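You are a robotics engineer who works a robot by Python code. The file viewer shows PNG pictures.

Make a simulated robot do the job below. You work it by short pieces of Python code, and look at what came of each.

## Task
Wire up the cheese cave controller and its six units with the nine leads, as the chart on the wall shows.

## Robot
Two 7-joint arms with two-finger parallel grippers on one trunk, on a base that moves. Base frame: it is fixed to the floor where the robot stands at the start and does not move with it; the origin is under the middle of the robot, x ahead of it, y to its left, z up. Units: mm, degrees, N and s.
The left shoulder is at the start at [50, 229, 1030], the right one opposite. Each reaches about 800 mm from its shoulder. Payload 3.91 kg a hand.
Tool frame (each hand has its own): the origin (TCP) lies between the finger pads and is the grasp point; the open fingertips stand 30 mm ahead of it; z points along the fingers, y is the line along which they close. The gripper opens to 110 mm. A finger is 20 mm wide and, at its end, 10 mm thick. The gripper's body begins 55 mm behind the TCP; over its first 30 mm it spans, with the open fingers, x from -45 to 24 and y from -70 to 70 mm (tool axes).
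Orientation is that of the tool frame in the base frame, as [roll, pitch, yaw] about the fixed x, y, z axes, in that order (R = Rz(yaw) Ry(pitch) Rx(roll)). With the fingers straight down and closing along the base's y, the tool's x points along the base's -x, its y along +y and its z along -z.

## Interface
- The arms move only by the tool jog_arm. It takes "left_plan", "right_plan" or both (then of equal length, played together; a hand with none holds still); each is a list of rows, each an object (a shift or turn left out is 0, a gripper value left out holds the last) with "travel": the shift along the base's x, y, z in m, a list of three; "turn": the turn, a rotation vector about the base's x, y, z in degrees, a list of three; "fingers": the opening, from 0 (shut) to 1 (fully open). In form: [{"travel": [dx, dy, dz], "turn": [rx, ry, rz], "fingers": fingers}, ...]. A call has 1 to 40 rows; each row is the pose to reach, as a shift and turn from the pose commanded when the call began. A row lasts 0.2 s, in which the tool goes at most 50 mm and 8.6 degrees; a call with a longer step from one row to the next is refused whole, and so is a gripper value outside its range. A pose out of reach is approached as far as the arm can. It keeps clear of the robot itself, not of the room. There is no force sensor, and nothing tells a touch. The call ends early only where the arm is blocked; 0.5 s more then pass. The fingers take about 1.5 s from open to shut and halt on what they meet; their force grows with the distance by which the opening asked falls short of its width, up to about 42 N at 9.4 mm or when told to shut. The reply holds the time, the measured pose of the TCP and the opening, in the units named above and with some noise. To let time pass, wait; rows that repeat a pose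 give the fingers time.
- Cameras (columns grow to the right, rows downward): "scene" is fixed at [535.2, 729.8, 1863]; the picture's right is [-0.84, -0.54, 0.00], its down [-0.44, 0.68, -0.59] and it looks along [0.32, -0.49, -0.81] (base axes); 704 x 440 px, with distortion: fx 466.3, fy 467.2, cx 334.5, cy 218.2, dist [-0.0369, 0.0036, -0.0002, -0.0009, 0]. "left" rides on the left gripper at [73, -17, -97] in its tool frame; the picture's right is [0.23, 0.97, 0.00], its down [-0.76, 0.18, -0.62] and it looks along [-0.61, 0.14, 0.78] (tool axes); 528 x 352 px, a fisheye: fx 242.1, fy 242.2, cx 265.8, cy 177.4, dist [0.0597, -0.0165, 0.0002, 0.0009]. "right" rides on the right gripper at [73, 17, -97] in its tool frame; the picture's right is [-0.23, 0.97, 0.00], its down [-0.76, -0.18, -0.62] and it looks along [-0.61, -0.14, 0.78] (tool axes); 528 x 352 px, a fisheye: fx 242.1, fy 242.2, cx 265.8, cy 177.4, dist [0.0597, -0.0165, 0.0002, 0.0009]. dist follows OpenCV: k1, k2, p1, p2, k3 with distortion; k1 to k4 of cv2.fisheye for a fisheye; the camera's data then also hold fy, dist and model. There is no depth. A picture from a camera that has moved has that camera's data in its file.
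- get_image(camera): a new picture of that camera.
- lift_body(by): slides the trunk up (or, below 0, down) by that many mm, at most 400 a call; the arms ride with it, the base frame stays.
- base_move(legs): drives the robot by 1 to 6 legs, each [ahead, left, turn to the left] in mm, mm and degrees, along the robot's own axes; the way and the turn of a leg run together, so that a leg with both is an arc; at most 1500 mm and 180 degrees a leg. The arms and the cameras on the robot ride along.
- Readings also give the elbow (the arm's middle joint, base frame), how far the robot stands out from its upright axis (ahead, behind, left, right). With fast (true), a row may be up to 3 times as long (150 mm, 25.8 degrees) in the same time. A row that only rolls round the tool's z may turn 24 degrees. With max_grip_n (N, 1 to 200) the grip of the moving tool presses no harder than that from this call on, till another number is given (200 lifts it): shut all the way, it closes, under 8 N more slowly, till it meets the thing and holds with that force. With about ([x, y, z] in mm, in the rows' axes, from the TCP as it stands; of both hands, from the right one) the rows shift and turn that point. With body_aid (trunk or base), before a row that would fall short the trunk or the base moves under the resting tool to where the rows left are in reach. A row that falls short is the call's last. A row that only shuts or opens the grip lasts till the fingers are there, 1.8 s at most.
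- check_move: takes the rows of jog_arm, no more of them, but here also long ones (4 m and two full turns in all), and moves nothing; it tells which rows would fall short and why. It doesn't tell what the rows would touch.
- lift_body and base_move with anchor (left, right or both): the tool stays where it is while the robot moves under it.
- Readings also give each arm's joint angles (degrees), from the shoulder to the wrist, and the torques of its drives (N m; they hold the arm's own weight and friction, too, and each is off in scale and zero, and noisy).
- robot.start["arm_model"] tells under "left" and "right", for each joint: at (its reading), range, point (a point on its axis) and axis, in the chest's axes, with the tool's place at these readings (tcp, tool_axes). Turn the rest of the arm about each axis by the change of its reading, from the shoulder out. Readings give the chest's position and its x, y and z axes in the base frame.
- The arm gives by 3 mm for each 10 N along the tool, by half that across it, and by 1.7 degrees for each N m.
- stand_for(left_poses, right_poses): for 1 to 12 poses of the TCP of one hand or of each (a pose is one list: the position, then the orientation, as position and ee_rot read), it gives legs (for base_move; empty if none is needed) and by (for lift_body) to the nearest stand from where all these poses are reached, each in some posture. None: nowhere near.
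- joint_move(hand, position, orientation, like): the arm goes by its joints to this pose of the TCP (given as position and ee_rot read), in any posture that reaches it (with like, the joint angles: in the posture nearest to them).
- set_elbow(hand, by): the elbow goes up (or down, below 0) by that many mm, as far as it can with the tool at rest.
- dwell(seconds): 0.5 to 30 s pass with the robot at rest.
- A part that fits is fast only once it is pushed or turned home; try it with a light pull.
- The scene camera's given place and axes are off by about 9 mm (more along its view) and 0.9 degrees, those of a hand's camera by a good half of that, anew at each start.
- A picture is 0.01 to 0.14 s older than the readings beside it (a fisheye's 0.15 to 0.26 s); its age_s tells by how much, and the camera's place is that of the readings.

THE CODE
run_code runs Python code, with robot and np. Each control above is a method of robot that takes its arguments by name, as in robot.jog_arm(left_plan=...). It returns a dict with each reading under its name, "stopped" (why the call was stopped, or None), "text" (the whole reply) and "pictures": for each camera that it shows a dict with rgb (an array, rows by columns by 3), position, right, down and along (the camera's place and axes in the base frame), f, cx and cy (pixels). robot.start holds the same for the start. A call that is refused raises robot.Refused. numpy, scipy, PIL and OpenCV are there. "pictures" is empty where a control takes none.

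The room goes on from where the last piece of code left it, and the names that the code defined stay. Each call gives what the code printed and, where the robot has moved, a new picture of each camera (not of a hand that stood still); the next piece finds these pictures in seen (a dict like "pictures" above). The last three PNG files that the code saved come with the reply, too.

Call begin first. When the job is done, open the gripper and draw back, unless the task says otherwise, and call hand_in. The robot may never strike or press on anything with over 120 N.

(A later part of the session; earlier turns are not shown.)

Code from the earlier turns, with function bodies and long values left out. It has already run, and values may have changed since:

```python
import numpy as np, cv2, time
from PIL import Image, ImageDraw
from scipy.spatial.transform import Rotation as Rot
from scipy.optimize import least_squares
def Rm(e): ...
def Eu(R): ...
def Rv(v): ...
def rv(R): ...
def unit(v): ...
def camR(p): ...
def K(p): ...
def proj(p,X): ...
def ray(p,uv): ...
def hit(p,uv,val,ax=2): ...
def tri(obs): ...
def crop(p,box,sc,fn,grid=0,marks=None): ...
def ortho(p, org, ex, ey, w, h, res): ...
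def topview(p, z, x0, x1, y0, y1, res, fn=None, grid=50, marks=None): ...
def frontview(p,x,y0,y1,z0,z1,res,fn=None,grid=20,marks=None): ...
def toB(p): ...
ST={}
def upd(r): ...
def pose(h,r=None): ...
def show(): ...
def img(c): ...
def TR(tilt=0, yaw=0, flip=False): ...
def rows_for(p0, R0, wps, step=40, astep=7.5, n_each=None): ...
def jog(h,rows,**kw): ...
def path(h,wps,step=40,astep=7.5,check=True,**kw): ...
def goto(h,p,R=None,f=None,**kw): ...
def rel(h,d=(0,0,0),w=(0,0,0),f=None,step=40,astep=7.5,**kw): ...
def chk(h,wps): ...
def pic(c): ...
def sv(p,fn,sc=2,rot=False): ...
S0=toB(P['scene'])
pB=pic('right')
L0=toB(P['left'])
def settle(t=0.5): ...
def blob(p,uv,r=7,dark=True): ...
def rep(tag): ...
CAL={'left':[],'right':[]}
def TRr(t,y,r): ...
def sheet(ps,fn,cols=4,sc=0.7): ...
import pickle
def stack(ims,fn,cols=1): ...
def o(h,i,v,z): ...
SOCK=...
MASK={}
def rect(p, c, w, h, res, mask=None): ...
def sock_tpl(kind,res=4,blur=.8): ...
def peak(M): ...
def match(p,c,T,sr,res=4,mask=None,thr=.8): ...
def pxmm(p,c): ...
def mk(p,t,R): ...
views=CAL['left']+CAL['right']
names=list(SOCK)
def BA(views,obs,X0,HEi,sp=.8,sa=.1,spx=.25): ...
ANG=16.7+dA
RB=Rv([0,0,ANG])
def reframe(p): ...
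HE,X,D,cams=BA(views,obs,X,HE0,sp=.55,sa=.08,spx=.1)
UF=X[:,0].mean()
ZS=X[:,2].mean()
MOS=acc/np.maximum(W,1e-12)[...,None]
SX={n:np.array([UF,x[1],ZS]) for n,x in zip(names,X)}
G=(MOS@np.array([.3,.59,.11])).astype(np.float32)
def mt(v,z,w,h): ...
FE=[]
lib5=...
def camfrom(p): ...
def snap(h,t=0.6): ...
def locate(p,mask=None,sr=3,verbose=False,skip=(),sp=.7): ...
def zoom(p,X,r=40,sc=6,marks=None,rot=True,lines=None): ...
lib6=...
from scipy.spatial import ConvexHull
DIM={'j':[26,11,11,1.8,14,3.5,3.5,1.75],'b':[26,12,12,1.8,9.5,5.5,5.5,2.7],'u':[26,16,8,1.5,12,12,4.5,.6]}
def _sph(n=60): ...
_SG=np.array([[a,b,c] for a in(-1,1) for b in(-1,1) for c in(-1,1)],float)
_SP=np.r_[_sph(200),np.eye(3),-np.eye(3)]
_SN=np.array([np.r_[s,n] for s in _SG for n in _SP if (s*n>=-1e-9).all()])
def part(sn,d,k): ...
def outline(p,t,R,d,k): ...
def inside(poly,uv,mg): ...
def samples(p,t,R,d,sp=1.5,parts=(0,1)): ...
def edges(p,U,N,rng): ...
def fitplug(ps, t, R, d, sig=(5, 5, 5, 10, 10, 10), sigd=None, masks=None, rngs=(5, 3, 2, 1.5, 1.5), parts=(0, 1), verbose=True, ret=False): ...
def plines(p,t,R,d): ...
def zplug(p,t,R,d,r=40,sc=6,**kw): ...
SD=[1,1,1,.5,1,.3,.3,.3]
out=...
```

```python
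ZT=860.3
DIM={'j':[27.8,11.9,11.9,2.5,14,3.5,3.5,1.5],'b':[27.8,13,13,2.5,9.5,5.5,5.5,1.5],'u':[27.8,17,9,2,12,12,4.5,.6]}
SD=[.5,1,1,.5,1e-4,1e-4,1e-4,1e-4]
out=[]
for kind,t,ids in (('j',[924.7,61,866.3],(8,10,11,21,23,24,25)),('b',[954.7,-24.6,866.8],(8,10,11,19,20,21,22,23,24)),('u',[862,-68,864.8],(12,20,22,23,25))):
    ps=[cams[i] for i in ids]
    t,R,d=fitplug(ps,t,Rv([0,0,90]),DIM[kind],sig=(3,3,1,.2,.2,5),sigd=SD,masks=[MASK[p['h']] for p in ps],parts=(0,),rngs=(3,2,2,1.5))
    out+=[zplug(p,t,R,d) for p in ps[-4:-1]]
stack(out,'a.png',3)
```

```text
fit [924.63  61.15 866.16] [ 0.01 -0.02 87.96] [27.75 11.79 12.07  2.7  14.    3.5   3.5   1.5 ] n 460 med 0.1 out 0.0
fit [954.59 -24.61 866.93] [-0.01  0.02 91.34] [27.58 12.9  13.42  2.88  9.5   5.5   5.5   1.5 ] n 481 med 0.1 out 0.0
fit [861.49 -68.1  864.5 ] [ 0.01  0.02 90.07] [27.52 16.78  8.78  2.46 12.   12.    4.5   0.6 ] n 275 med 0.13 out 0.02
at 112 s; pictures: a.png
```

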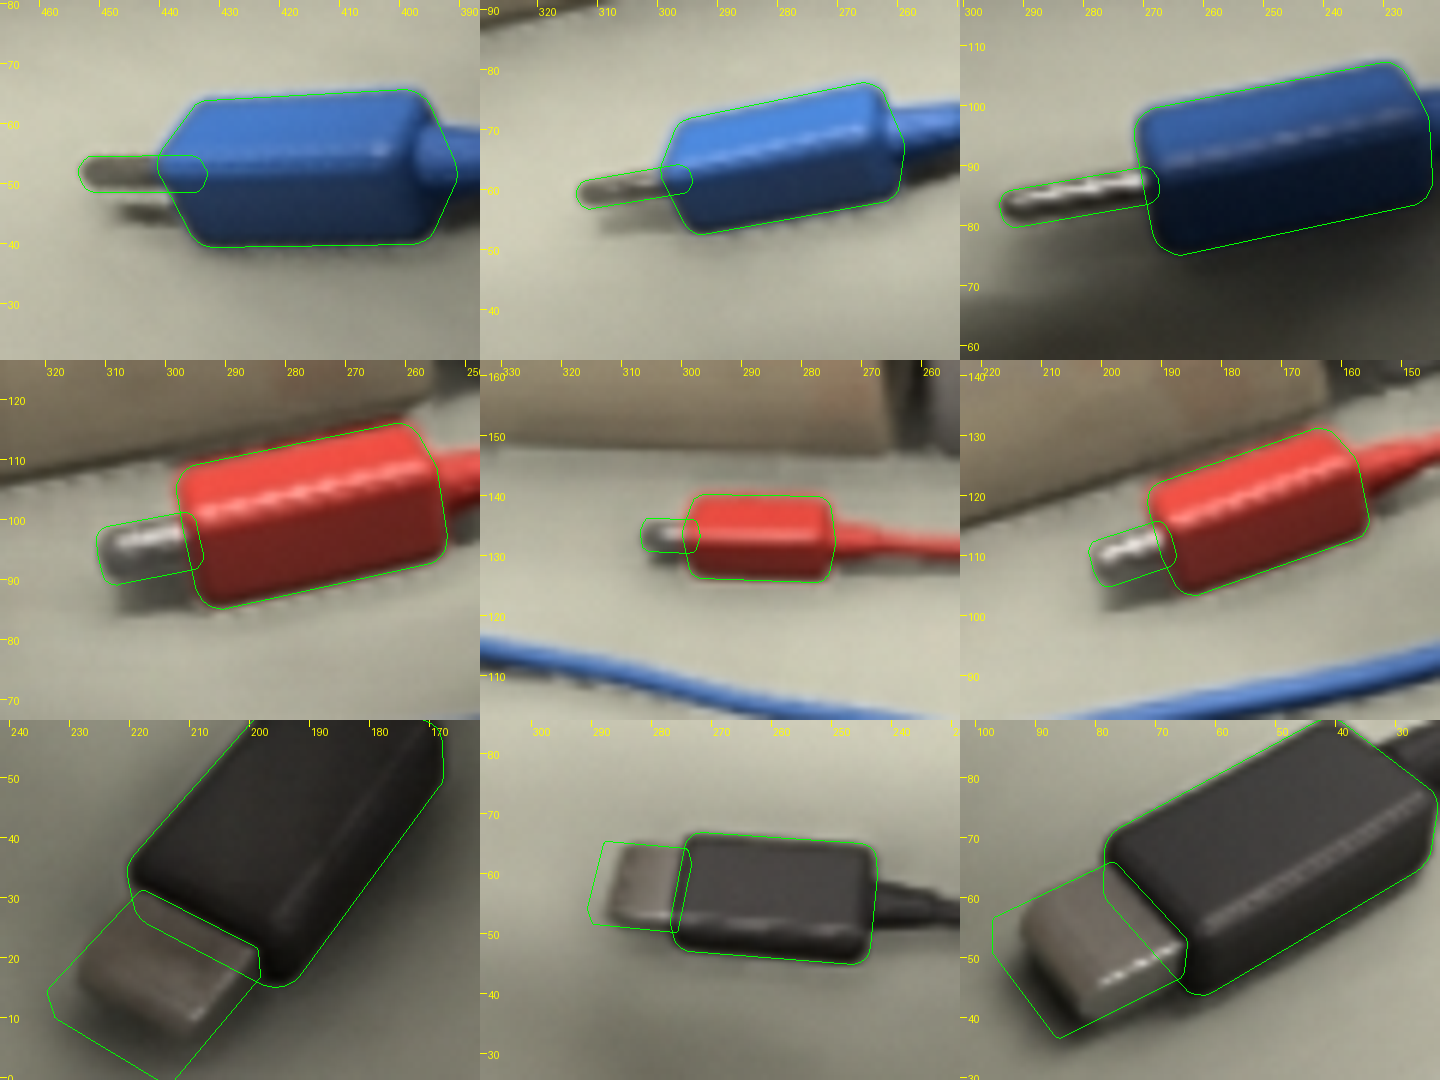

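```python
DIM={'j':[27.8,11.9,12.0,2.6,14,3.5,3.5,1.75],'b':[27.7,12.9,13.2,2.7,9.5,5.5,5.5,2.7],'u':[27.6,16.8,8.8,2.4,9.7,12,4.5,1.2]}
pts=[([985,214,1000],(497,617)),([985,-59,1000],(584,405)),([985,-415,960],(668,233)),([985,363,990],(436,763)),([985,372,970],(432,780)),([985,-160,1010],(608,337)),([985,214,861],(509,667)),([985,-59,861],(592,462)),
([924.1,47.2,866],(611,552)),([955,-38.4,867],(609,487)),([861.5,-82,865],(691,477))]
Xs=np.array([a for a,b in pts],float);U=np.array([b for a,b in pts])/2-.25
def sc_(x): return mk(S0,S0['position']+x[:3],Rv(x[3:])@camR(S0))
r=least_squares(lambda x:np.r_[x[:3]/10,x[3:]/.8,((proj(sc_(x),Xs)-U)/.6).ravel()],np.zeros(6),loss='soft_l1'); print(r.x,(proj(sc_(r.x),Xs)-U).round(1).T)
SC=sc_(r.x)
def scene():
    p=dict(SC); p['rgb']=robot.get_image(camera='scene')['pictures']['scene']['rgb']; p.pop('blur',None); return p
topview(SC,866,540,1280,-850,500,1.1,'a.png',grid=50)
```

```text
[-3.97 -5.65 -4.27  0.28  0.39 -0.83] [[-1.1 -0.1  0.2 -0.3  1.9  1.3  2.1 -0.3 -0.1 -0.2 -0.8]
 [-1.   0.2 -1.9  0.2 -0.5 -0.3  0.4  4.7  0.   0.3  0.4]]
at 112 s; pictures: a.png
```

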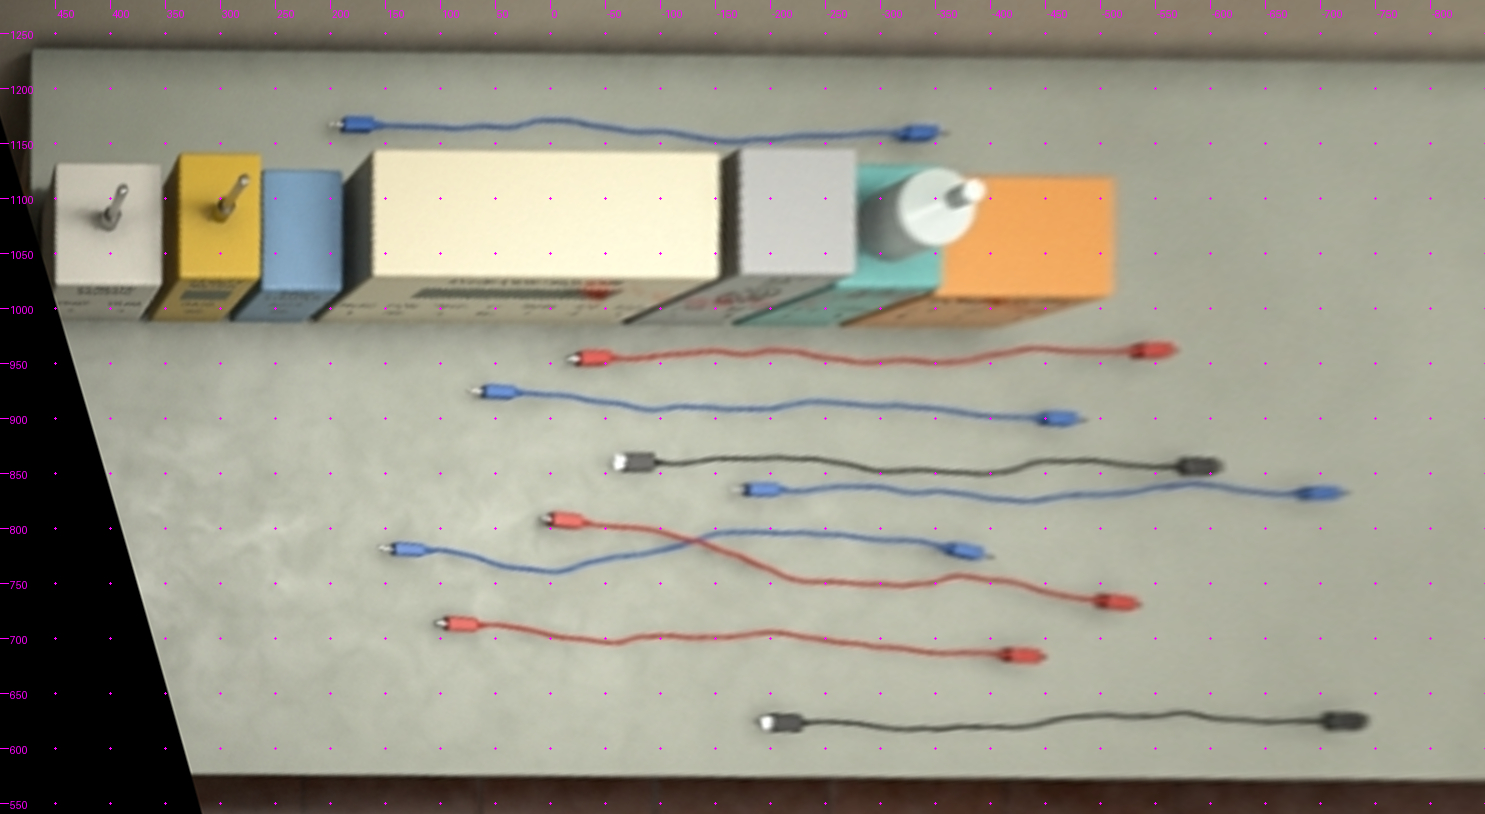

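```python
lib7=r'''
AM=robot.start['arm_model']
def fk(h,q,full=False):
    m=AM[h]; R=np.eye(3); t=np.zeros(3); pts=[]; axs=[]
    for i in range(7):
        a=unit(m['axis'][i]); p=np.array(m['point'][i]); pts.append(R@p+t); axs.append(R@a)
        Ri=Rot.from_rotvec(a*np.radians(q[i]-m['at'][i])).as_matrix(); t=R@(p-Ri@p)+t; R=R@Ri
    P=R@np.array(m['tcp'])+t; RR=R@np.array(m['tool_axes']).T
    return (P,RR,np.array(pts),np.array(axs)) if full else (P,RR)
def chest():
    return RB.T@np.array(ST['chest position']),RB.T@np.array(ST['chest axes']).T
def ik(h,p,R,q0,ch=None,wq=.02):
    c,C=ch or chest(); pl=C.T@(np.array(p,float)-c); Rl=C.T@R; rg=np.array(AM[h]['range']); mid=rg.mean(1); hw=(rg[:,1]-rg[:,0])/2
    def f(q):
        P,RR=fk(h,q); return np.r_[P-pl,rv(RR@Rl.T)*4,wq*(q-q0)*.3,((q-mid)/hw)**5*1.0]
    r=least_squares(f,np.clip(q0,rg[:,0]+1,rg[:,1]-1),bounds=(rg[:,0],rg[:,1]),max_nfev=40)
    return r.x,np.linalg.norm(r.fun[:6]),np.min(np.minimum(r.x-rg[:,0],rg[:,1]-r.x))
def plugR(yaw,tilt=25): return TR(tilt,yaw)
'''
exec(lib7); open('lib7.py','w').write(lib7)
settle()
for h in('left','right'):
    c,C=chest(); P_,R_=fk(h,ST[h+'_joint angles']); print(c+C@P_,pose(h)[0],rv(C@R_@pose(h)[1].T))
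q0={h:np.array(ST[h+'_joint angles']) for h in('left','right')}
# where can the right arm grasp / insert, relative to the chest
for cz in (1130,1200,1260):
  print('chest z',cz)
  for yaw,z,us in((0,922,(955,)),(90,888,(950,850,750,630)),(-90,888,(950,850,750,630))):
    for u in us:
        s=''
        for dv in range(300,-601,-100):
            q,e,m=ik('right',[u,dv,z],TR(25,yaw),q0['right'],(np.array([370,0,cz]),np.eye(3)))
            s+=' %4s'%('%d'%m if e<1 else '-')
        print(yaw,u,s)
```

```text
[ 847.71  338.11 1003.33] [ 847.55  335.91 1003.5 ] [0.03 0.04 0.01]
[ 850.27 -370.98  998.47] [ 850.79 -373.25  997.  ] [-0.   -0.01  0.01]
chest z 1130
0 955     -    -   13   32   45   45   34   16    -    -
90 950     -    -    -    -    -    -    -    -    -    -
90 850     -    -    -    -    -    -    -    -    -    -
90 750     -    -    -    -    -    -    -    -    2    3
90 630     -   14   19    8    0    -    -    0    0    3
-90 950     -    -    -    -   19   23   25   28   33   16
-90 850     -    -    -   17   23   23   23   24   28   35
-90 750     -    -    3   20   25   23   20   20   25   33
-90 630     -    -    2   16   16    4    -    2   13   29
chest z 1200
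0 955     -    -   11   30   43   44   36   18    -    -
90 950     -    -    -    -    -    -    -    -    -    -
90 850     -    -    -    -    -    -    -    -    -    -
90 750     -    -    -    -    -    -    -    -    -    -
90 630     -   13   23   13    6    -    -    4    3    2
-90 950     -    -    -    -   21   27   30   34   40    -
-90 850     -    -    -   16   24   25   27   30   36   44
-90 750     -    -    3   20   25   24   23   27   34   43
-90 630     -    -    2   19   21    9    5    8   18   34
chest z 1260
0 955     -    -    8   28   42   42   38   18    -    -
90 950     -    -    -    -    -    -    -    -    -    -
90 850     -    -    -    -    -    -    -    -    -    -
90 750     -    -    -    -    -    -    -    -    -    -
90 630     -   12   20   20    9    -    -    -    2    -
-90 950     -    -    -    -   14   31   35   40   29    -
-90 850     -    -    -   14   26   28   31   36   43   46
-90 750     -    -    1   19   25   25   27   33   39   44
-90 630     -    -    3   18   23   17   13   16   25   36
at 113 s; pictures: scene
```

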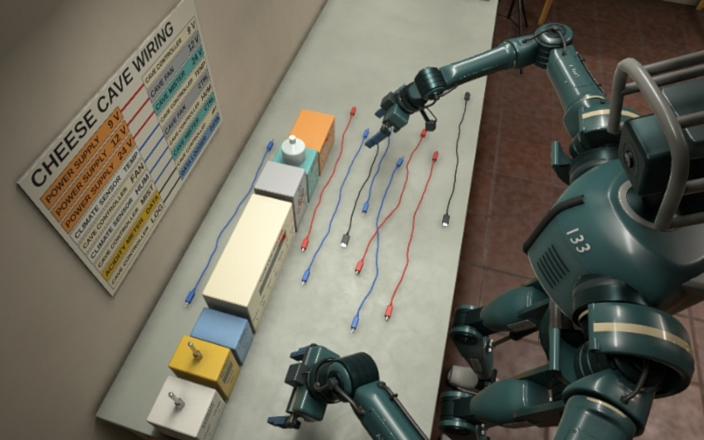

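```python
qr=q0['right'].copy(); qr[4]+=180; qr[5]*=-1; qr[6]+=180; print(qr,fk('right',qr)[0],fk('right',q0['right'])[0])
for cz in (1200,):
  for yaw,z,us in((0,922,(955,)),(90,888,(950,850,750,630)),(-90,888,(950,850,750,630))):
    for u in us:
        s=''
        for dv in range(300,-701,-100):
            q,e,m=ik('right',[u,dv,z],TR(25,yaw),qr,(np.array([370,0,cz]),np.eye(3)))
            s+=' %4s'%('%d'%m if e<1 else '-')
        print(yaw,u,s)
# behind the units
for cz in (1130,1180,1230):
  for hd in(0,30,60,90):
    s=''
    C=Rv([0,0,hd])
    for su in(440,480,520,560,600):
        sh=np.array([su,150,cz]); c=sh-C@[50,-229,0]
        q,e,m=ik('right',[1160,165,890],TR(15,0)@Rv([0,0,-90]),qr,(c,C))
        s+=' base u %d:%4s'%(c[0],'%d'%m if e<1 else '-%d'%e)
    print(cz,hd,s)
```

```text
[  99.3   74.9 -110.   108.2   65.4  -50.9   43.3] [ 514.75 -379.6  -205.59] [ 514.73 -379.5  -205.59]
0 955     -    -   11   31   47   48   49   50   53   30    -
90 950     -    -   12   32   46   47   44   24    -    -    -
90 850     -    9   29   46   52   48   49   44   33    -    -
90 750     -   16   34   35   29   29   35   47   43   30    -
90 630     -   16   27   13    6    6   13   27   37   37   20
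-90 950     -    -    -    -   21   26   29   33   36    -    -
-90 850     -    -    -   13   14   18   24   29   35   43   29
-90 750     -    -    0    -    0    2   16   26   34   43   47
-90 630     -    -    -    -    -    -    4    8   18   34   43
1130 0  base u 390: -49 base u 430: -17 base u 470:  33 base u 510:  45 base u 550:  46
1130 30  base u 282: -49 base u 322: -17 base u 362:  33 base u 402:  46 base u 442:  46
1130 60  base u 216: -49 base u 256: -17 base u 296:  33 base u 336:  47 base u 376:  46
1130 90  base u 211: -49 base u 251: -17 base u 291:  33 base u 331:  30 base u 371:  23
1180 0  base u 390: -55 base u 430: -22 base u 470:  27 base u 510:  46 base u 550:  46
1180 30  base u 282: -55 base u 322: -22 base u 362:  27 base u 402:  48 base u 442:  47
1180 60  base u 216: -55 base u 256: -22 base u 296:  27 base u 336:  48 base u 376:  46
1180 90  base u 211: -58 base u 251: -22 base u 291:  22 base u 331:  31 base u 371:  26
1230 0  base u 390: -63 base u 430: -31 base u 470:   8 base u 510:  44 base u 550:  47
1230 30  base u 282: -63 base u 322: -31 base u 362:   8 base u 402:  46 base u 442:  48
1230 60  base u 216: -63 base u 256: -31 base u 296:   8 base u 336:  46 base u 376:  45
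1230 90  base u 211: -63 base u 251: -42 base u 291: -11 base u 331:  18 base u 371:  23
at 113 s; pictures: none, as the robot has not moved
```

```python
def jm(h,p,R,like=None):
    kw={} if like is None else {'like':[float(x) for x in like]}
    return upd(robot.joint_move(hand=h,position=[float(x) for x in RB@np.array(p,float)],orientation=[float(x) for x in Eu(RB@R)],**kw))
goto('right',[800,-330,1120],TR(25))
q,e,m=ik('right',[800,-330,1120],TR(25),qr); print(q,e,m)
jm('right',[800,-330,1120],TR(25),q); show()
```

```text
[110.05  73.32 -96.08 114.74  83.97 -80.94  42.47] 0.0009033111954003092 29.26327325854497
left [ 848.81  336.28 1003.6 ] [-179.9    34.6  -179.63] open 110.0 q [103.1, 68.5, -113.0, 111.4, 62.9, -54.3, 53.2] elb [ 507.84  512.39 1220.3 ]
right [ 801.06 -329.41 1120.  ] [-179.9    25.   -179.93] open 110.0 q [110.0, 73.0, -95.1, 114.5, 84.3, -81.8, 42.5] elb [ 489.39 -516.35 1237.6 ]
base [336.8    6.01] 0.67 chest [ 332.72    3.45 1198.  ] out [545.0, 295.0, 578.0, 583.0] t 118.8
at 119 s; pictures: scene, right
```

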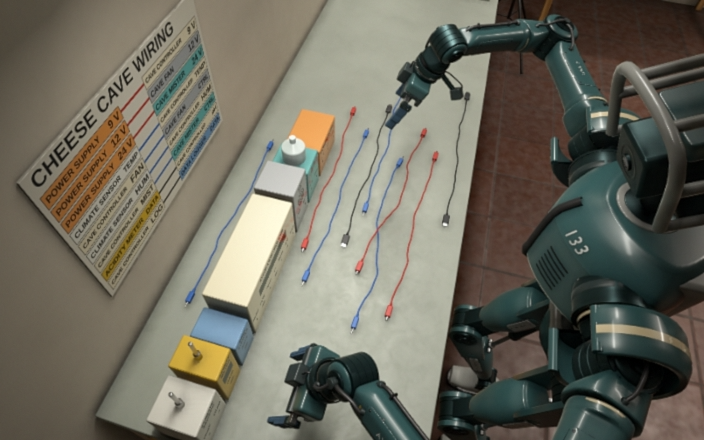

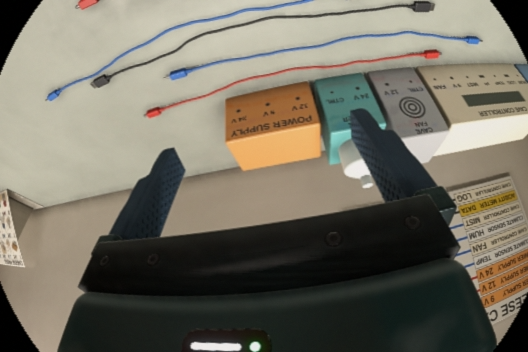

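```python
print(chk('right',[([850,-150,1050],TR(0,90))])['text']); print(chk('left',[([850,50,1120],TR(55,-90))])['text'])
goto('right',[850,-150,1050],TR(0,90),f=24/110); goto('left',[850,50,1120],TR(55,-90))
pl=snap('left',1.0); show(); tp,tR=pose('right')
def toolview(p,tp,tR,plane,fn=None,res=4):
    # plane 'yz' at x=off ; picture: right=+y, down=+z
    ax,off=plane
    if ax=='x': I=Image.fromarray(ortho(p,tp+tR@[off,-110,-180],tR[:,1],tR[:,2],220,230,res))
    else: I=Image.fromarray(ortho(p,tp+tR@[-110,off,-180],tR[:,0],tR[:,2],220,230,res))
    D=ImageDraw.Draw(I)
    for a in range(-100,111,20):
        D.text(((a+110)*res,0),str(a),fill='magenta')
        for b in range(-180,51,10): D.ellipse([(a+110)*res-1,(b+180)*res-1,(a+110)*res+1,(b+180)*res+1],fill='magenta')
    for b in range(-160,51,20): D.text((0,(b+180)*res),str(b),fill='magenta')
    if fn: I.save(fn)
    return I
toolview(pl,tp,tR,('x',-10),'a.png')
```

```text
every row is in reach
every row is in reach
left [ 849.36   51.58 1121.4 ] [-179.7    55.4    90.27] open 110.0 q [89.6, 38.8, -85.0, 86.8, 131.5, -56.2, -54.2] elb [ 630.95  417.6  1206.  ]
right [ 850.84 -151.22 1052.2 ] [179.9    0.2  -90.13] open 24.0 q [97.6, 33.5, -94.8, 85.8, 96.6, -90.0, -37.2] elb [ 653.35 -379.21 1239.  ]
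base [336.8    6.01] 0.67 chest [ 334.02    2.55 1204.9 ] out [588.0, 295.0, 473.0, 448.0] t 126.4
at 126 s; pictures: scene, right, left, a.png
```

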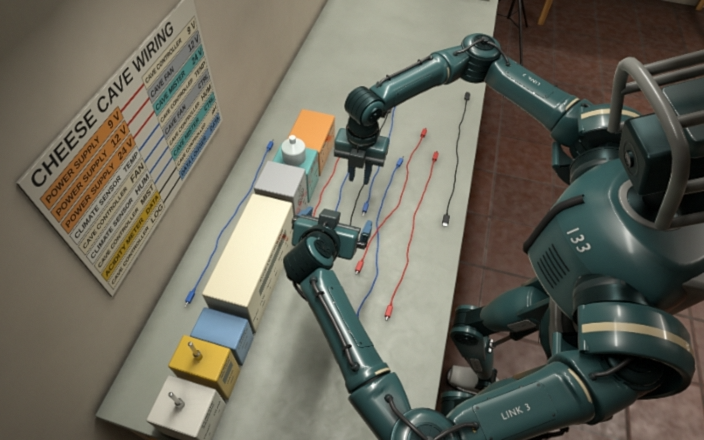

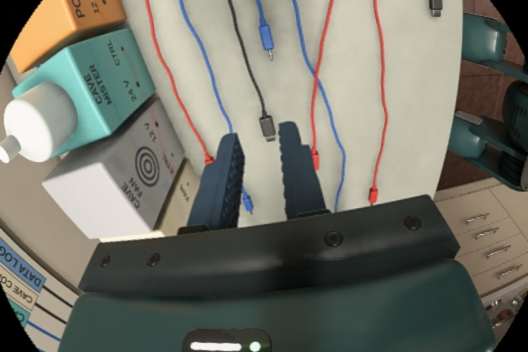

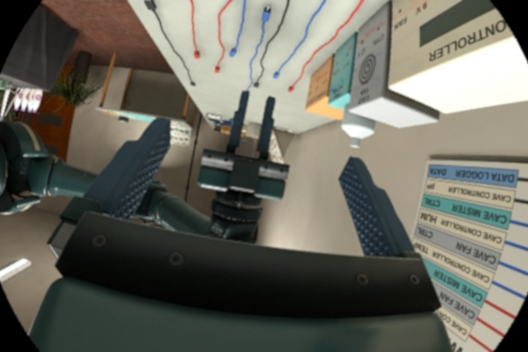

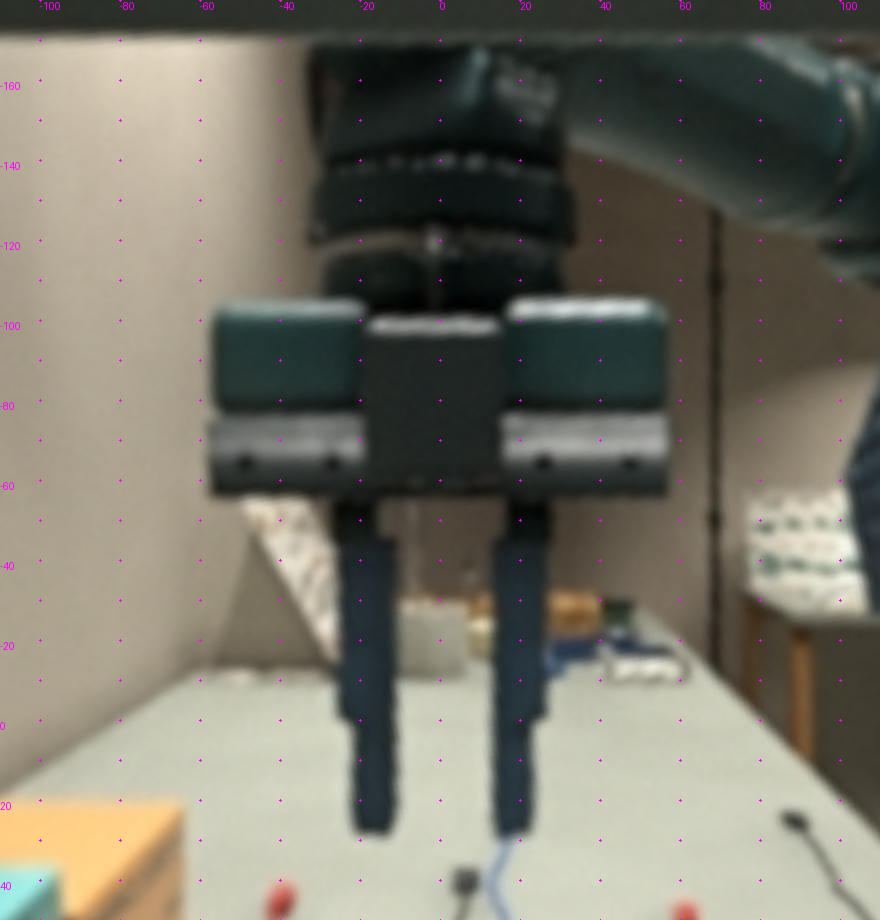

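```python
goto('right',[780,-250,1050],TR(25,0))
goto('left',[780,200,1120],TR(35,0)); goto('left',[750,280,1100],TR(40,60)); a=snap('left')
goto('left',[580,400,1100],TR(40,60)); b=snap('left')
crop(a,(0,0,528,352),2,'a.png',20); crop(b,(0,0,528,352),2,'b.png',20)
print('cabinet',hit(pB,(487,108),0),'tripod R',hit(SC,(521,72),0),hit(SC,(528,27),0),'leg',hit(SC,(541,24),0))
```

```text
!! off target left [ 83.54 -61.14   0.8 ] 0.4284989817899328
cabinet [  32.97 1045.28    0.  ] tripod R [  235.71 -2163.14     0.  ] [  208.85 -2699.23     0.  ] leg [  119.72 -2766.89     0.  ]
at 137 s; pictures: scene, right, left, a.png, b.png
```

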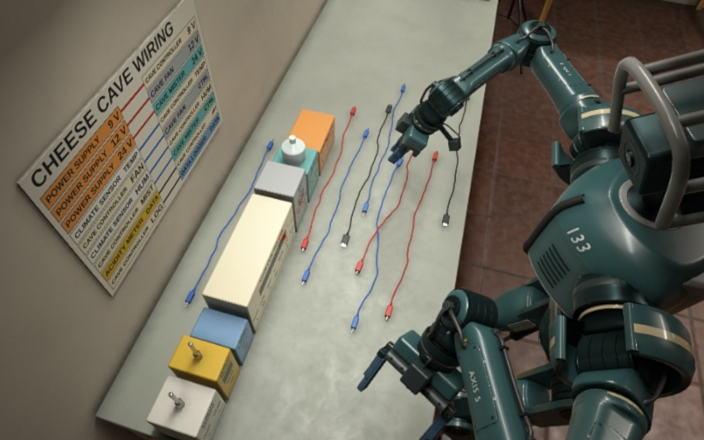

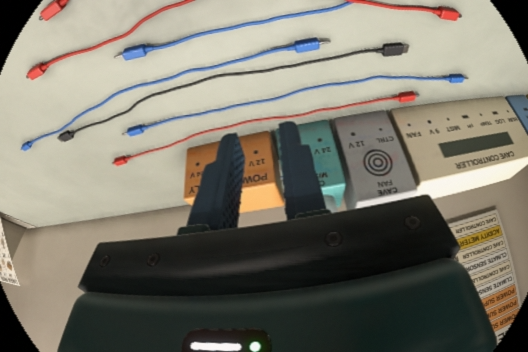

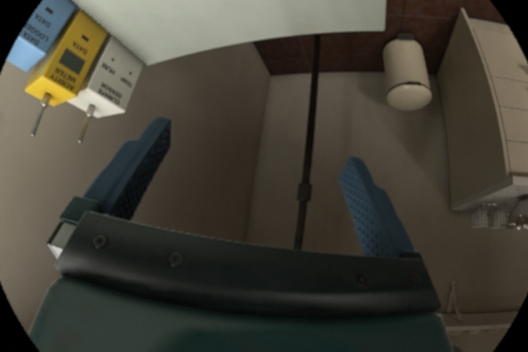

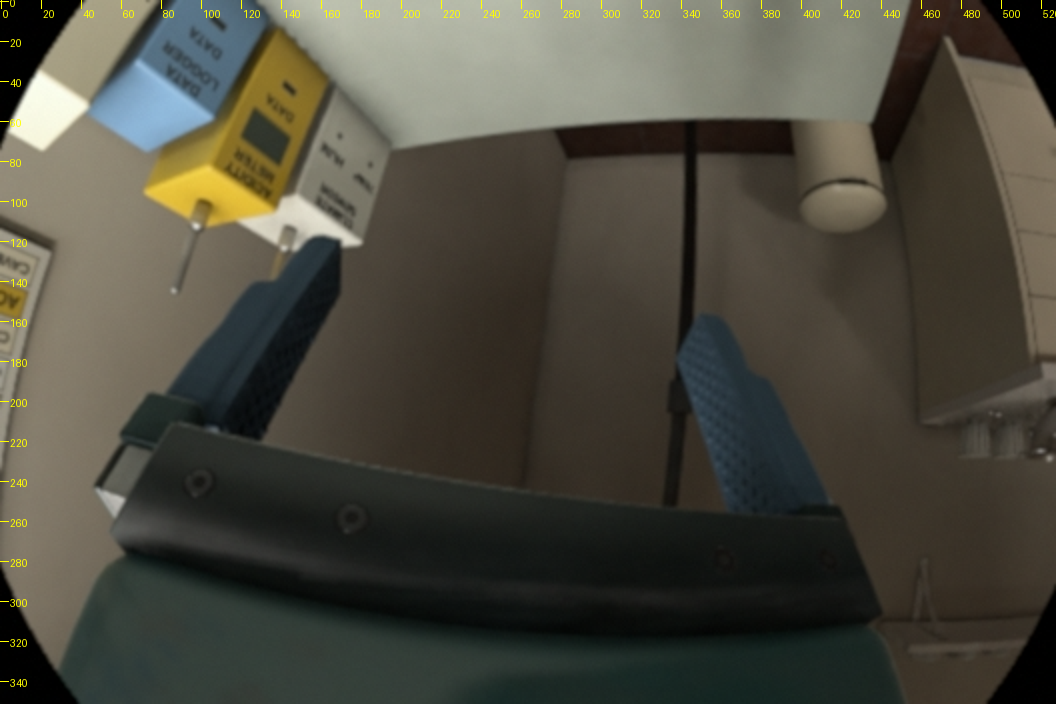

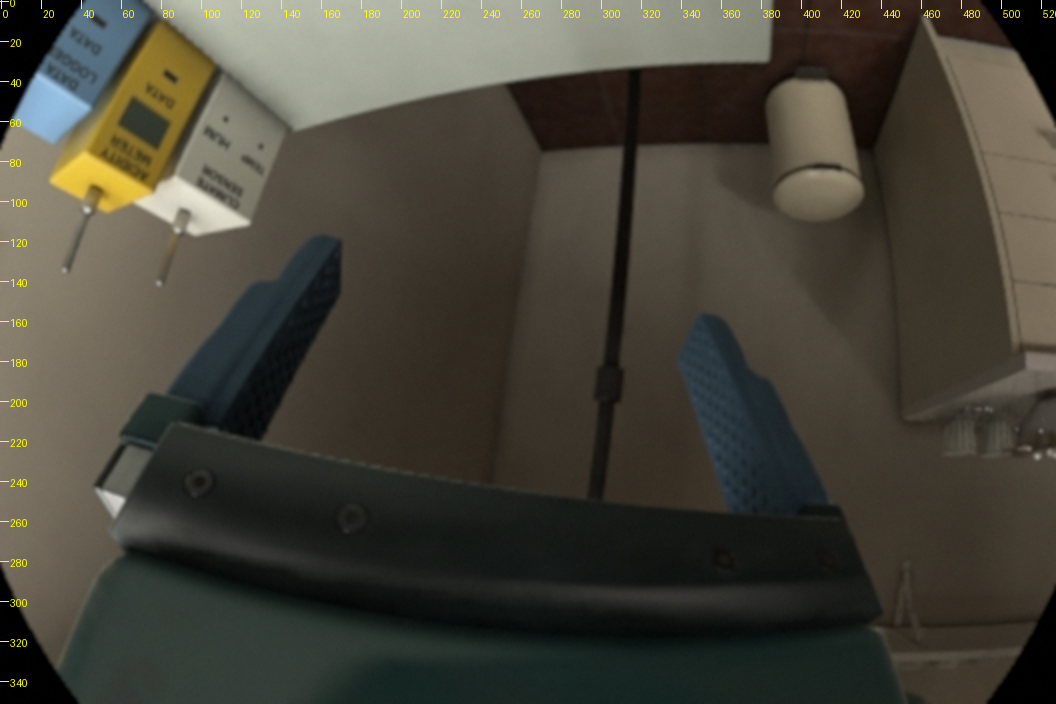

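```python
print(tri([(a,(339,197)),(b,(303,191))]))
print('table corner',hit(a,(436,60),ZT),hit(b,(384,30),ZT))
print('tripod feet',hit(L0,(342,40),0))
goto('left',[780,260,1080],TR(25,0)); show()
```

```text
(array([ 740.22,  801.15, 1017.83]), [array([-0. ,  0.2]), array([ 0. , -0.2])])
table corner [577.17 467.35 860.3 ] [578.89 467.92 860.3 ]
tripod feet [572.2  510.73   0.  ]
left [ 781.02  259.77 1080.3 ] [180.    25.1  179.87] open 110.0 q [121.4, 61.9, -116.9, 123.3, 80.7, -70.5, 61.7] elb [ 520.05  498.52 1281.9 ]
right [ 778.35 -249.27 1048.3 ] [179.9   24.8  179.97] open 24.0 q [97.7, 65.7, -95.9, 125.4, 71.3, -76.9, 62.7] elb [ 533.28 -499.76 1222.4 ]
base [329.37   3.38] 0.87 chest [ 331.31    3.24 1207.5 ] out [473.0, 295.0, 562.0, 566.0] t 139.1
at 139 s; pictures: scene, left
```

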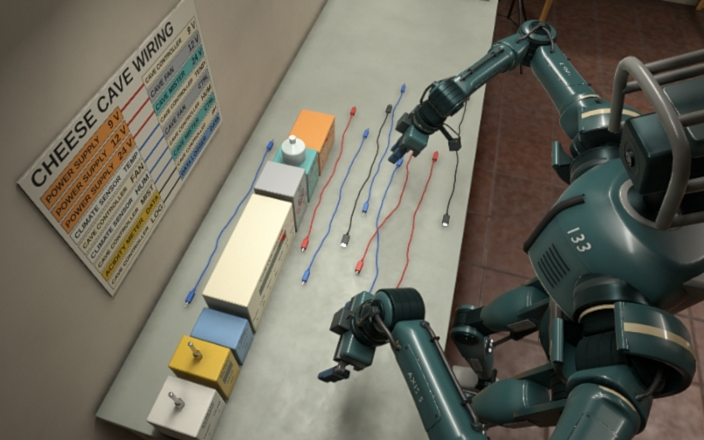

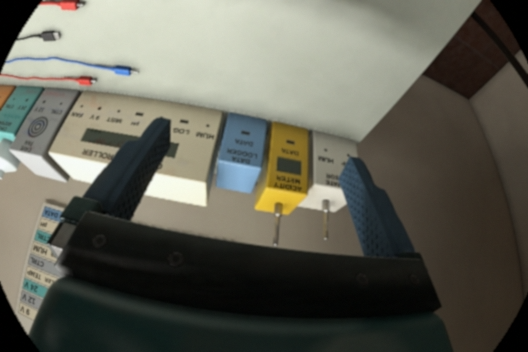

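```python
def finger_pts(w,s,z1=29.5):
    A=np.array([-0,s*(w/2+5),(z1-1)/2]); hf=np.array([10,5,(z1+1)/2]); r=1.5
    lo=A+_SN[:,:3]*(hf-r)+_SN[:,3:]*r
    B=np.array([0,s*(w/2+6.8),-23]); hf=np.array([10,6.8,22.5]); hi=B+_SN[:,:3]*(hf-r)+_SN[:,3:]*r
    return lo,hi
def finger_lines(p,w=None):
    w=p['open'] if w is None else w; L=[]
    for s in(-1,1):
        for Q in finger_pts(w,s):
            Xw=p['tp']+Q@p['tR'].T; H=ConvexHull(proj(p,Xw)).vertices; L.append(Xw[np.r_[H,H[:1]]])
    return L
rel('left',f=24/110)
a=snap('left',1.0); b=snap('right'); c=camfrom(CAL['left'][0]); d=camfrom(CAL['right'][1])
stack([zoom(p,p['tp']+p['tR']@[0,0,10],72,5,lines=finger_lines(p)) for p in(a,b)]+[zoom(p,p['tp']+p['tR']@[0,s,10],72,5,lines=finger_lines(p)) for p,s in((c,55),(d,-55))],'a.png',2)
```

```text
at 142 s; pictures: scene, left, a.png
```

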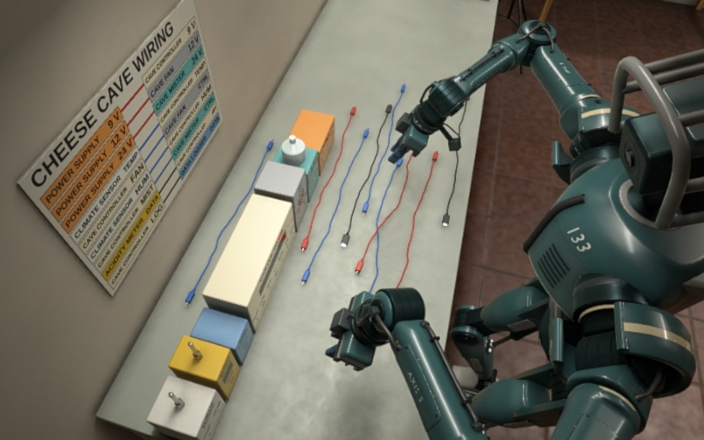

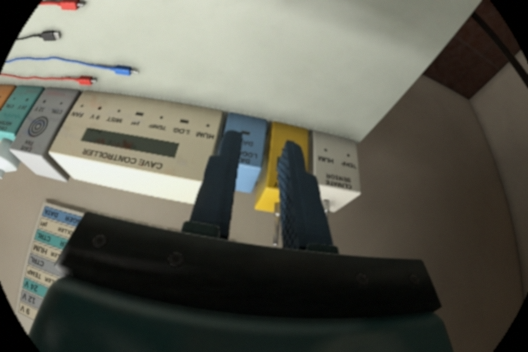

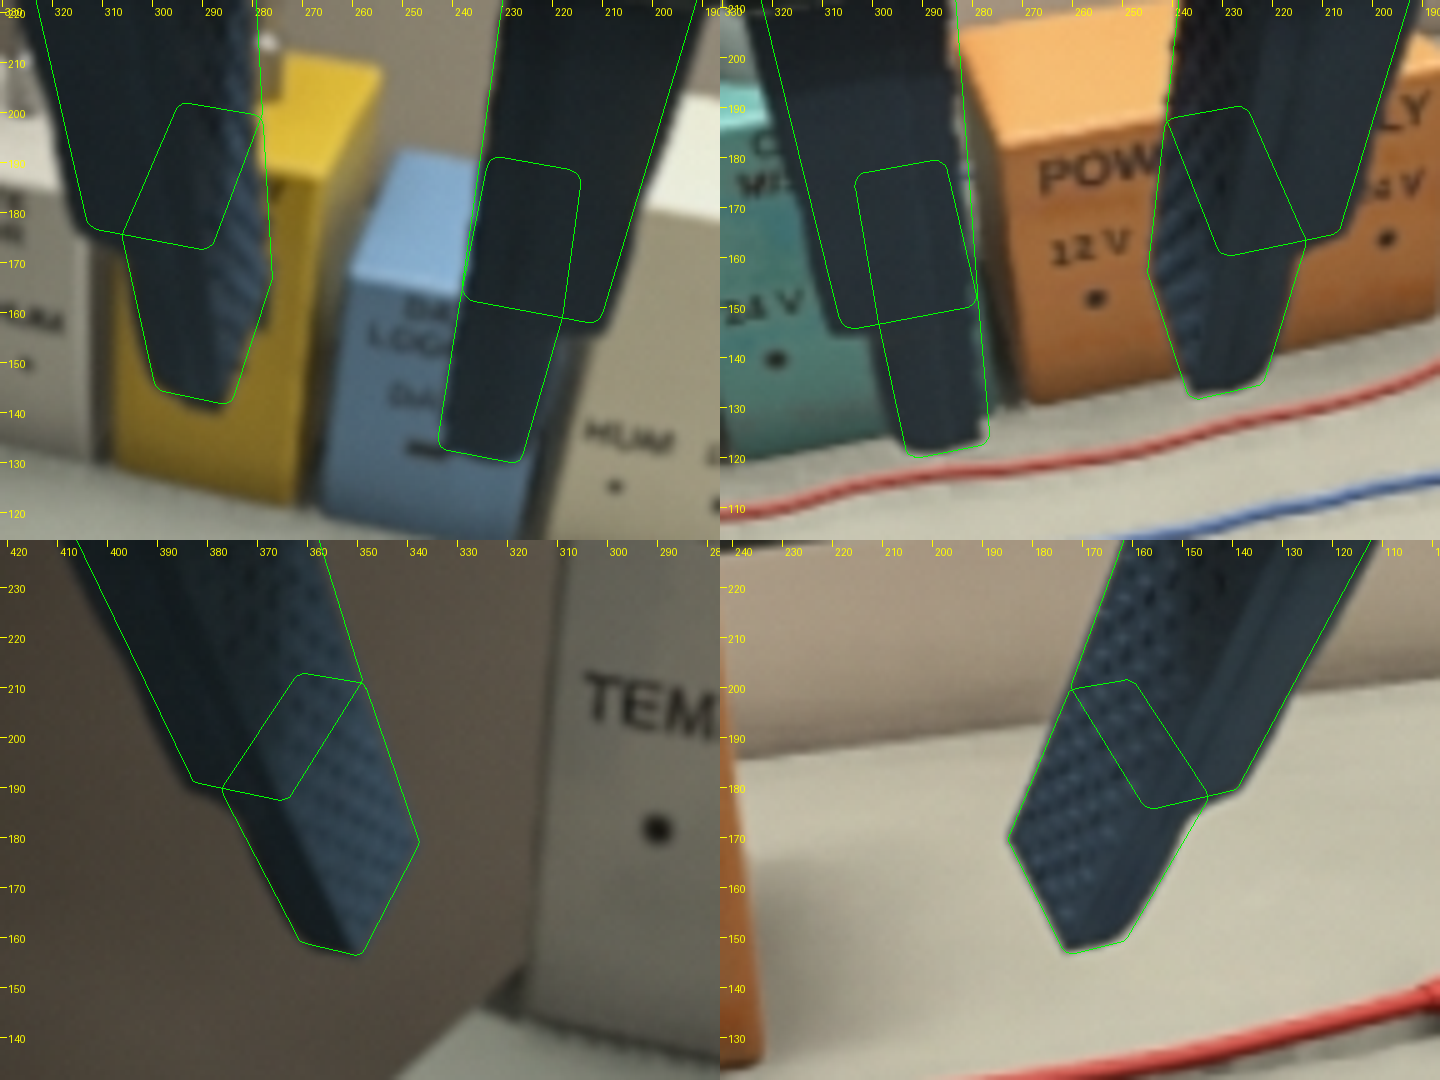

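```python
lib8=r'''
TILT=25
def base_to(u,v,hd=0,**kw):
    c,C=chest(); h0=np.degrees(np.arctan2(C[1,0],C[0,0])); d=Rv([0,0,-h0])@np.array([u-c[0],v-c[1],0])
    assert abs(hd-h0)<4
    r=upd(robot.base_move(legs=[[float(d[0]),float(d[1]),float(hd-h0) if abs(hd-h0)>1.5 else 0.]],**kw)); print('chest',chest()[0]); return r
def safe(h,wps,**kw):
    t=chk(h,wps)['text']
    if 'every row is in reach' not in t: raise RuntimeError(t)
    return path(h,wps,**kw)
def grasp_pose(t,R,kind,back=25,clear=1.3,tilt=None):
    tilt=TILT if tilt is None else tilt
    yaw=np.degrees(np.arctan2(R[1,0],R[0,0])); Rt=TR(tilt,yaw); Rz=Rv([0,0,yaw])
    C=np.array([t[0],t[1],ZT+clear])+Rz@[-back,0,0]
    return C-Rt@[10,0,29.5],Rt
BODY={'right':[(80,290),(97,238),(260,220),(386,201),(440,192),(460,255),(500,352),(55,352)],'left':[(28,352),(55,262),(48,228),(80,208),(130,219),(250,238),(363,252),(424,253),(441,308),(455,352)]}
def gmask(p,w=None,dil=2):
    m=np.zeros((352,528),np.uint8); cv2.fillPoly(m,[np.array(BODY[p['h']],np.int32)],1)
    for L in finger_lines(p,w): cv2.fillPoly(m,[proj(p,L).round().astype(np.int32)],1)
    m=cv2.dilate(m,np.ones((2*dil+1,2*dil+1),np.uint8))
    yy,xx=np.mgrid[:352,:528]; m[np.hypot(xx-265.8,yy-177.4)>255]=1; m[:2]=1;m[-2:]=1
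    return m
def look(h,t=.6,verbose=False):
    p=snap(h,t); c=locate(p,gmask(p),verbose=verbose)
    return c if c['n']>=4 else dict(p,n=0)
def ontable(c,yaw,kind):
    R=Rv([0,0,yaw]); return np.array([c[0],c[1],ZT+DIM[kind][2]/2])+R[:,0]*14,R
def colmask(p,kind):
    a=p['rgb'].astype(float); r,g,b=a[...,0],a[...,1],a[...,2]
    if kind=='j': return (b-r>.35*b)&(b>35)&(b-g>.2*b)
    if kind=='b': return (r-g>.5*r)&(r>50)&(abs(g-b)<.2*r)
    return (a.max(2)<95)&(a.max(2)-a.min(2)<22)
def coarse(p,t,R,kind,sr=15,ys=(0,)):
    # slide the body's outline over the colour mask
    M=colmask(p,kind).astype(np.float32); gm=gmask(p) if 'h' in p else np.zeros_like(M); S=np.where(gm>0,0,M*2-1).astype(np.float32)
    best=(-1e9,)
    box=part(_SN[::7],DIM[kind],0)
    for dy in ys:
        RR=Rv([0,0,dy])@R; c=t-R[:,0]*14; t1=c+RR[:,0]*14
        uv=proj(p,t1+box@RR.T); uv=uv[ConvexHull(uv).vertices]; o=np.floor(uv.min(0)).astype(int)-4; sz=np.ceil(uv.max(0)).astype(int)+5-o
        T=np.zeros((sz[1],sz[0]),np.uint8); cv2.fillPoly(T,[(uv-o).round().astype(np.int32)],1); ring=cv2.dilate(T,np.ones((7,7),np.uint8))-T; T=T.astype(np.float32)-.7*ring
        k=int(sr*np.linalg.norm(proj(p,c+[0,0,1])-proj(p,c))*1.2+sr*.5); Sp=cv2.copyMakeBorder(S,200,200,200,200,cv2.BORDER_CONSTANT,value=0)
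        W=Sp[200+o[1]-k:200+o[1]+sz[1]+k,200+o[0]-k:200+o[0]+sz[0]+k]; C=cv2.matchTemplate(W,T.astype(np.float32),cv2.TM_CCORR)/np.abs(T).sum()
        j,i=np.unravel_index(C.argmax(),C.shape)
        if C[j,i]>best[0]:
            c2=hit(p,proj(p,c)[0]+[i-k,j-k],c[2]); best=(C[j,i],c2+RR[:,0]*14,RR)
    return best
def seeplug(h,t,R,kind,sr=12,ys=(-10,-5,0,5,10),fn=None):
    p=look(h)
    if sr: s,t,R=coarse(p,t,R,kind,sr,ys)
    else: s=0
    t,R,d=fitplug([p],t,R,DIM[kind],sig=(3,3,.15,.3,.3,6),masks=[gmask(p)],parts=(0,),rngs=(3,2,1.5),verbose=False)
    print('plug',t,'yaw',np.round(Eu(R)[2],1),'score',round(float(s),2),'loc',p['n'],'tcp',p['tp'])
    return p,t,R
def rel_to(h,p,tp,tR,f=None,**kw):
    return rel(h,np.array(tp)-p['tp'],rv(tR@p['tR'].T),f=f,**kw)
'''
exec(lib8); open('lib8.py','w').write(lib8)
base_to(365,-130)
kind='j'; h='left'; t,R=np.array([924.6,61.15,866.2]),Rv([0,0,88])
gp,gR=grasp_pose(t,R,kind); print(gp)
safe('right',[([780,-450,1050],TR(25))])
safe(h,[(gp+[-30,0,140],gR,32/110),(gp+[0,0,35],gR)])
p,t,R=seeplug(h,t,R,kind); zplug(p,t,R,DIM[kind],60,6).save('a.png'); show()
```

```text
chest [ 364.92 -129.24 1205.4 ]
[923.61  32.76 892.56]
plug [924.56  60.89 866.16] yaw 87.5 score 0.85 loc 7 tcp [921.45  34.51 928.46]
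left [921.27  34.19 927.9 ] [-179.8    25.    -92.03] open 32.1 q [93.3, 12.2, -118.6, 65.4, 88.5, -85.2, 141.0] elb [ 720.44  149.3  1216.5 ]
right [ 777.21 -446.4  1050.  ] [-180.     24.8   179.97] open 24.0 q [97.3, 81.2, -94.6, 130.3, 73.2, -75.4, 51.9] elb [ 486.01 -663.57 1215.6 ]
base [ 367.43 -129.55] 0.17 chest [ 366.3  -132.03 1207.6 ] out [612.0, 295.0, 351.0, 595.0] t 148.9
at 149 s; pictures: scene, right, left, a.png
```

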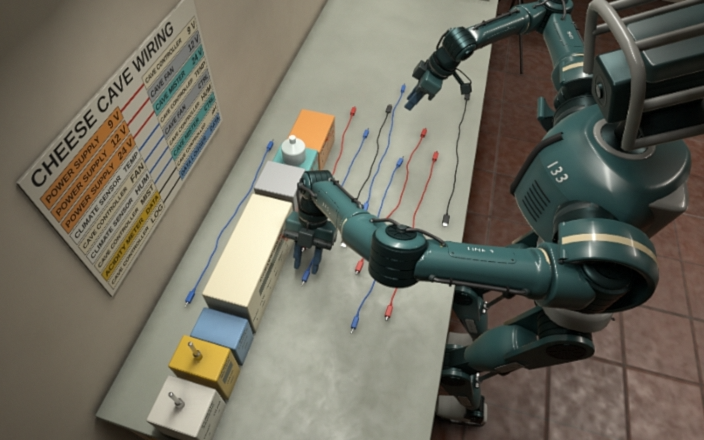

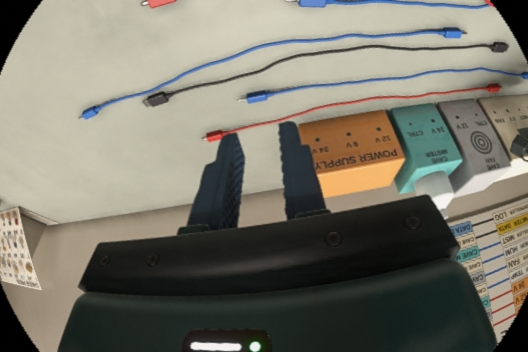

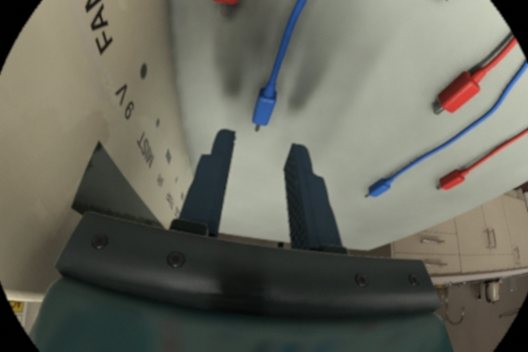

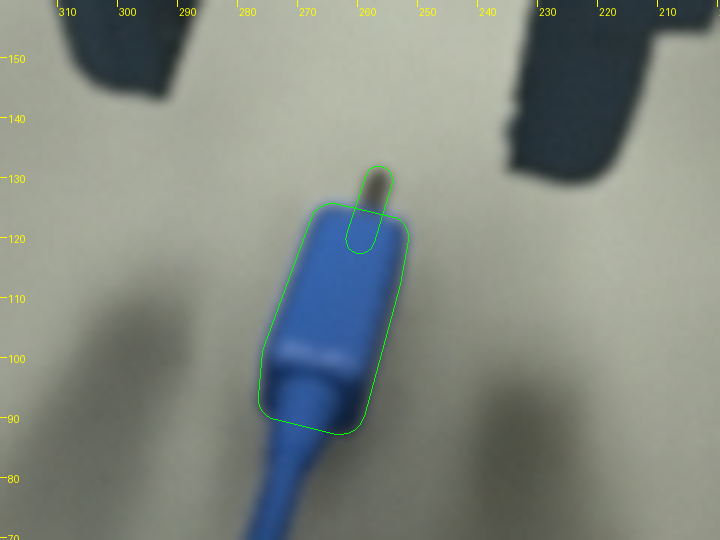

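```python
gp,gR=grasp_pose(t,R,kind); off=np.array([-4,0,0])
rel_to(h,p,gp+off+[0,0,8],gR,step=15)
p,t,R=seeplug(h,t,R,kind,sr=0)
gp,gR=grasp_pose(t,R,kind)
rel_to(h,p,gp+off,gR,step=5)
p,t,R=seeplug(h,t,R,kind,sr=0); print(gp, 'corner z',(p['tp']+p['tR']@[10,0,29.5])[2]-ZT)
zplug(p,t,R,DIM[kind],60,6).save('a.png')
```

```text
plug [924.81  63.22 863.58] yaw 87.6 score 0.0 loc 7 tcp [920.18  31.5  899.52]
plug [923.59  66.04 863.59] yaw 87.4 score 0.0 loc 0 tcp [919.36  35.27 893.58]
[923.63  34.84 892.56] corner z 2.3361534308439786
at 152 s; pictures: scene, left, a.png
```

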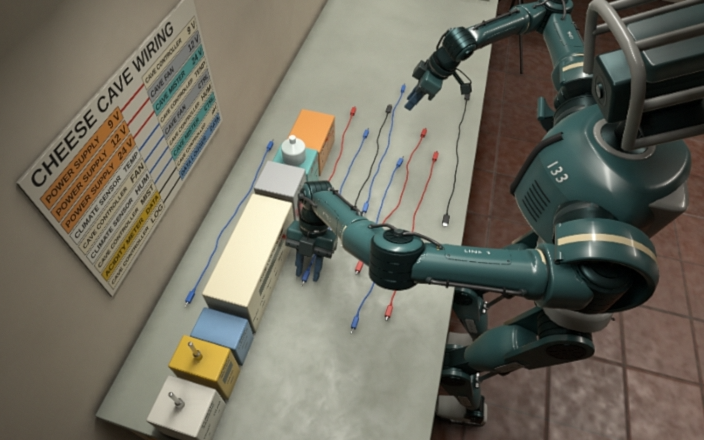

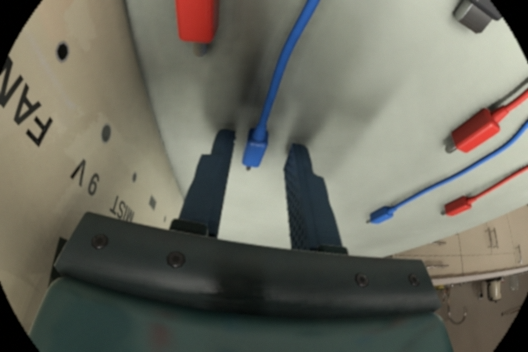

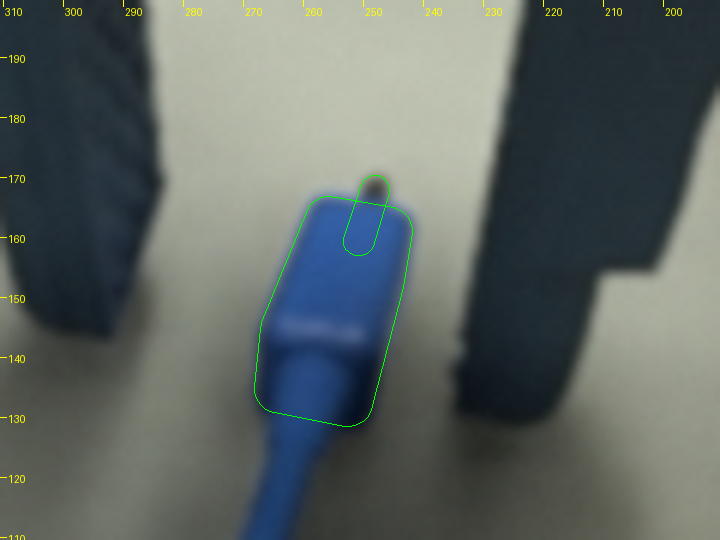

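```python
lib6=lib6.replace("""            t,R,d=un(x); return np.concatenate([x]+[((proj(p,t+part(S,d,k)@R.T)-E)*N).sum(1)*w/.6 for p,k,S,E,N,w in M])
        r=least_squares(f,x,loss='cauchy' if rng<3 else 'soft_l1',f_scale=1.,max_nfev=15); x=r.x""",
"""            t,R,d=un(x); e=np.concatenate([((proj(p,t+part(S,d,k)@R.T)-E)*N).sum(1)*w/.6 for p,k,S,E,N,w in M])
            c=1. if rng<3 else 2.5
            return np.r_[x,np.sign(e)*c*np.sqrt(np.log1p((e/c)**2))]
        r=least_squares(f,x,max_nfev=15); x=r.x""")
exec(lib6); open('lib6.py','w').write(lib6)
DIM={'j':[27.8,11.9,12.0,2.6,14,3.5,3.5,1.75],'b':[27.7,12.9,13.2,2.7,9.5,5.5,5.5,2.7],'u':[27.6,16.8,8.8,2.4,9.7,12,4.5,1.2]}
lib5=lib5.replace("""f=lambda d: np.r_[d[:3]/sp,d[3:]/.1,((proj(cam(d),Xs)-U)/.12).ravel()]
        r=least_squares(f,np.zeros(6),loss='soft_l1',f_scale=1.5); r=least_squares(f,r.x,loss='cauchy',f_scale=2.5); c=cam(r.x)""",
"""def f(d,k):
            e=((proj(cam(d),Xs)-U)/.15).ravel(); return np.r_[d[:3]/sp,d[3:]/.1,np.sign(e)*k*np.sqrt(np.log1p((e/k)**2))]
        r=least_squares(f,np.zeros(6),args=(8,)); r=least_squares(f,r.x,args=(2,)); c=cam(r.x)""")
exec(lib5); open('lib5.py','w').write(lib5)
lib8=lib8.replace("    p=look(h)\n    if sr:","    p=look(h); t=np.array([t[0],t[1],ZT+DIM[kind][2]/2]); R=Rv([0,0,Eu(R)[2]])\n    if sr:").replace("sig=(3,3,.15,.3,.3,6)","sig=(3,3,.05,.1,.1,6)")
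exec(lib8); open('lib8.py','w').write(lib8)
p,t,R=seeplug(h,[924,62,866],R,kind,sr=5)
gp,gR=grasp_pose(t,R,kind); print(gp)
```

```text
plug [923.57  61.56 866.29] yaw 88.2 score 0.82 loc 0 tcp [919.28  35.31 893.53]
[922.7   33.16 892.56]
at 152 s; pictures: scene
```

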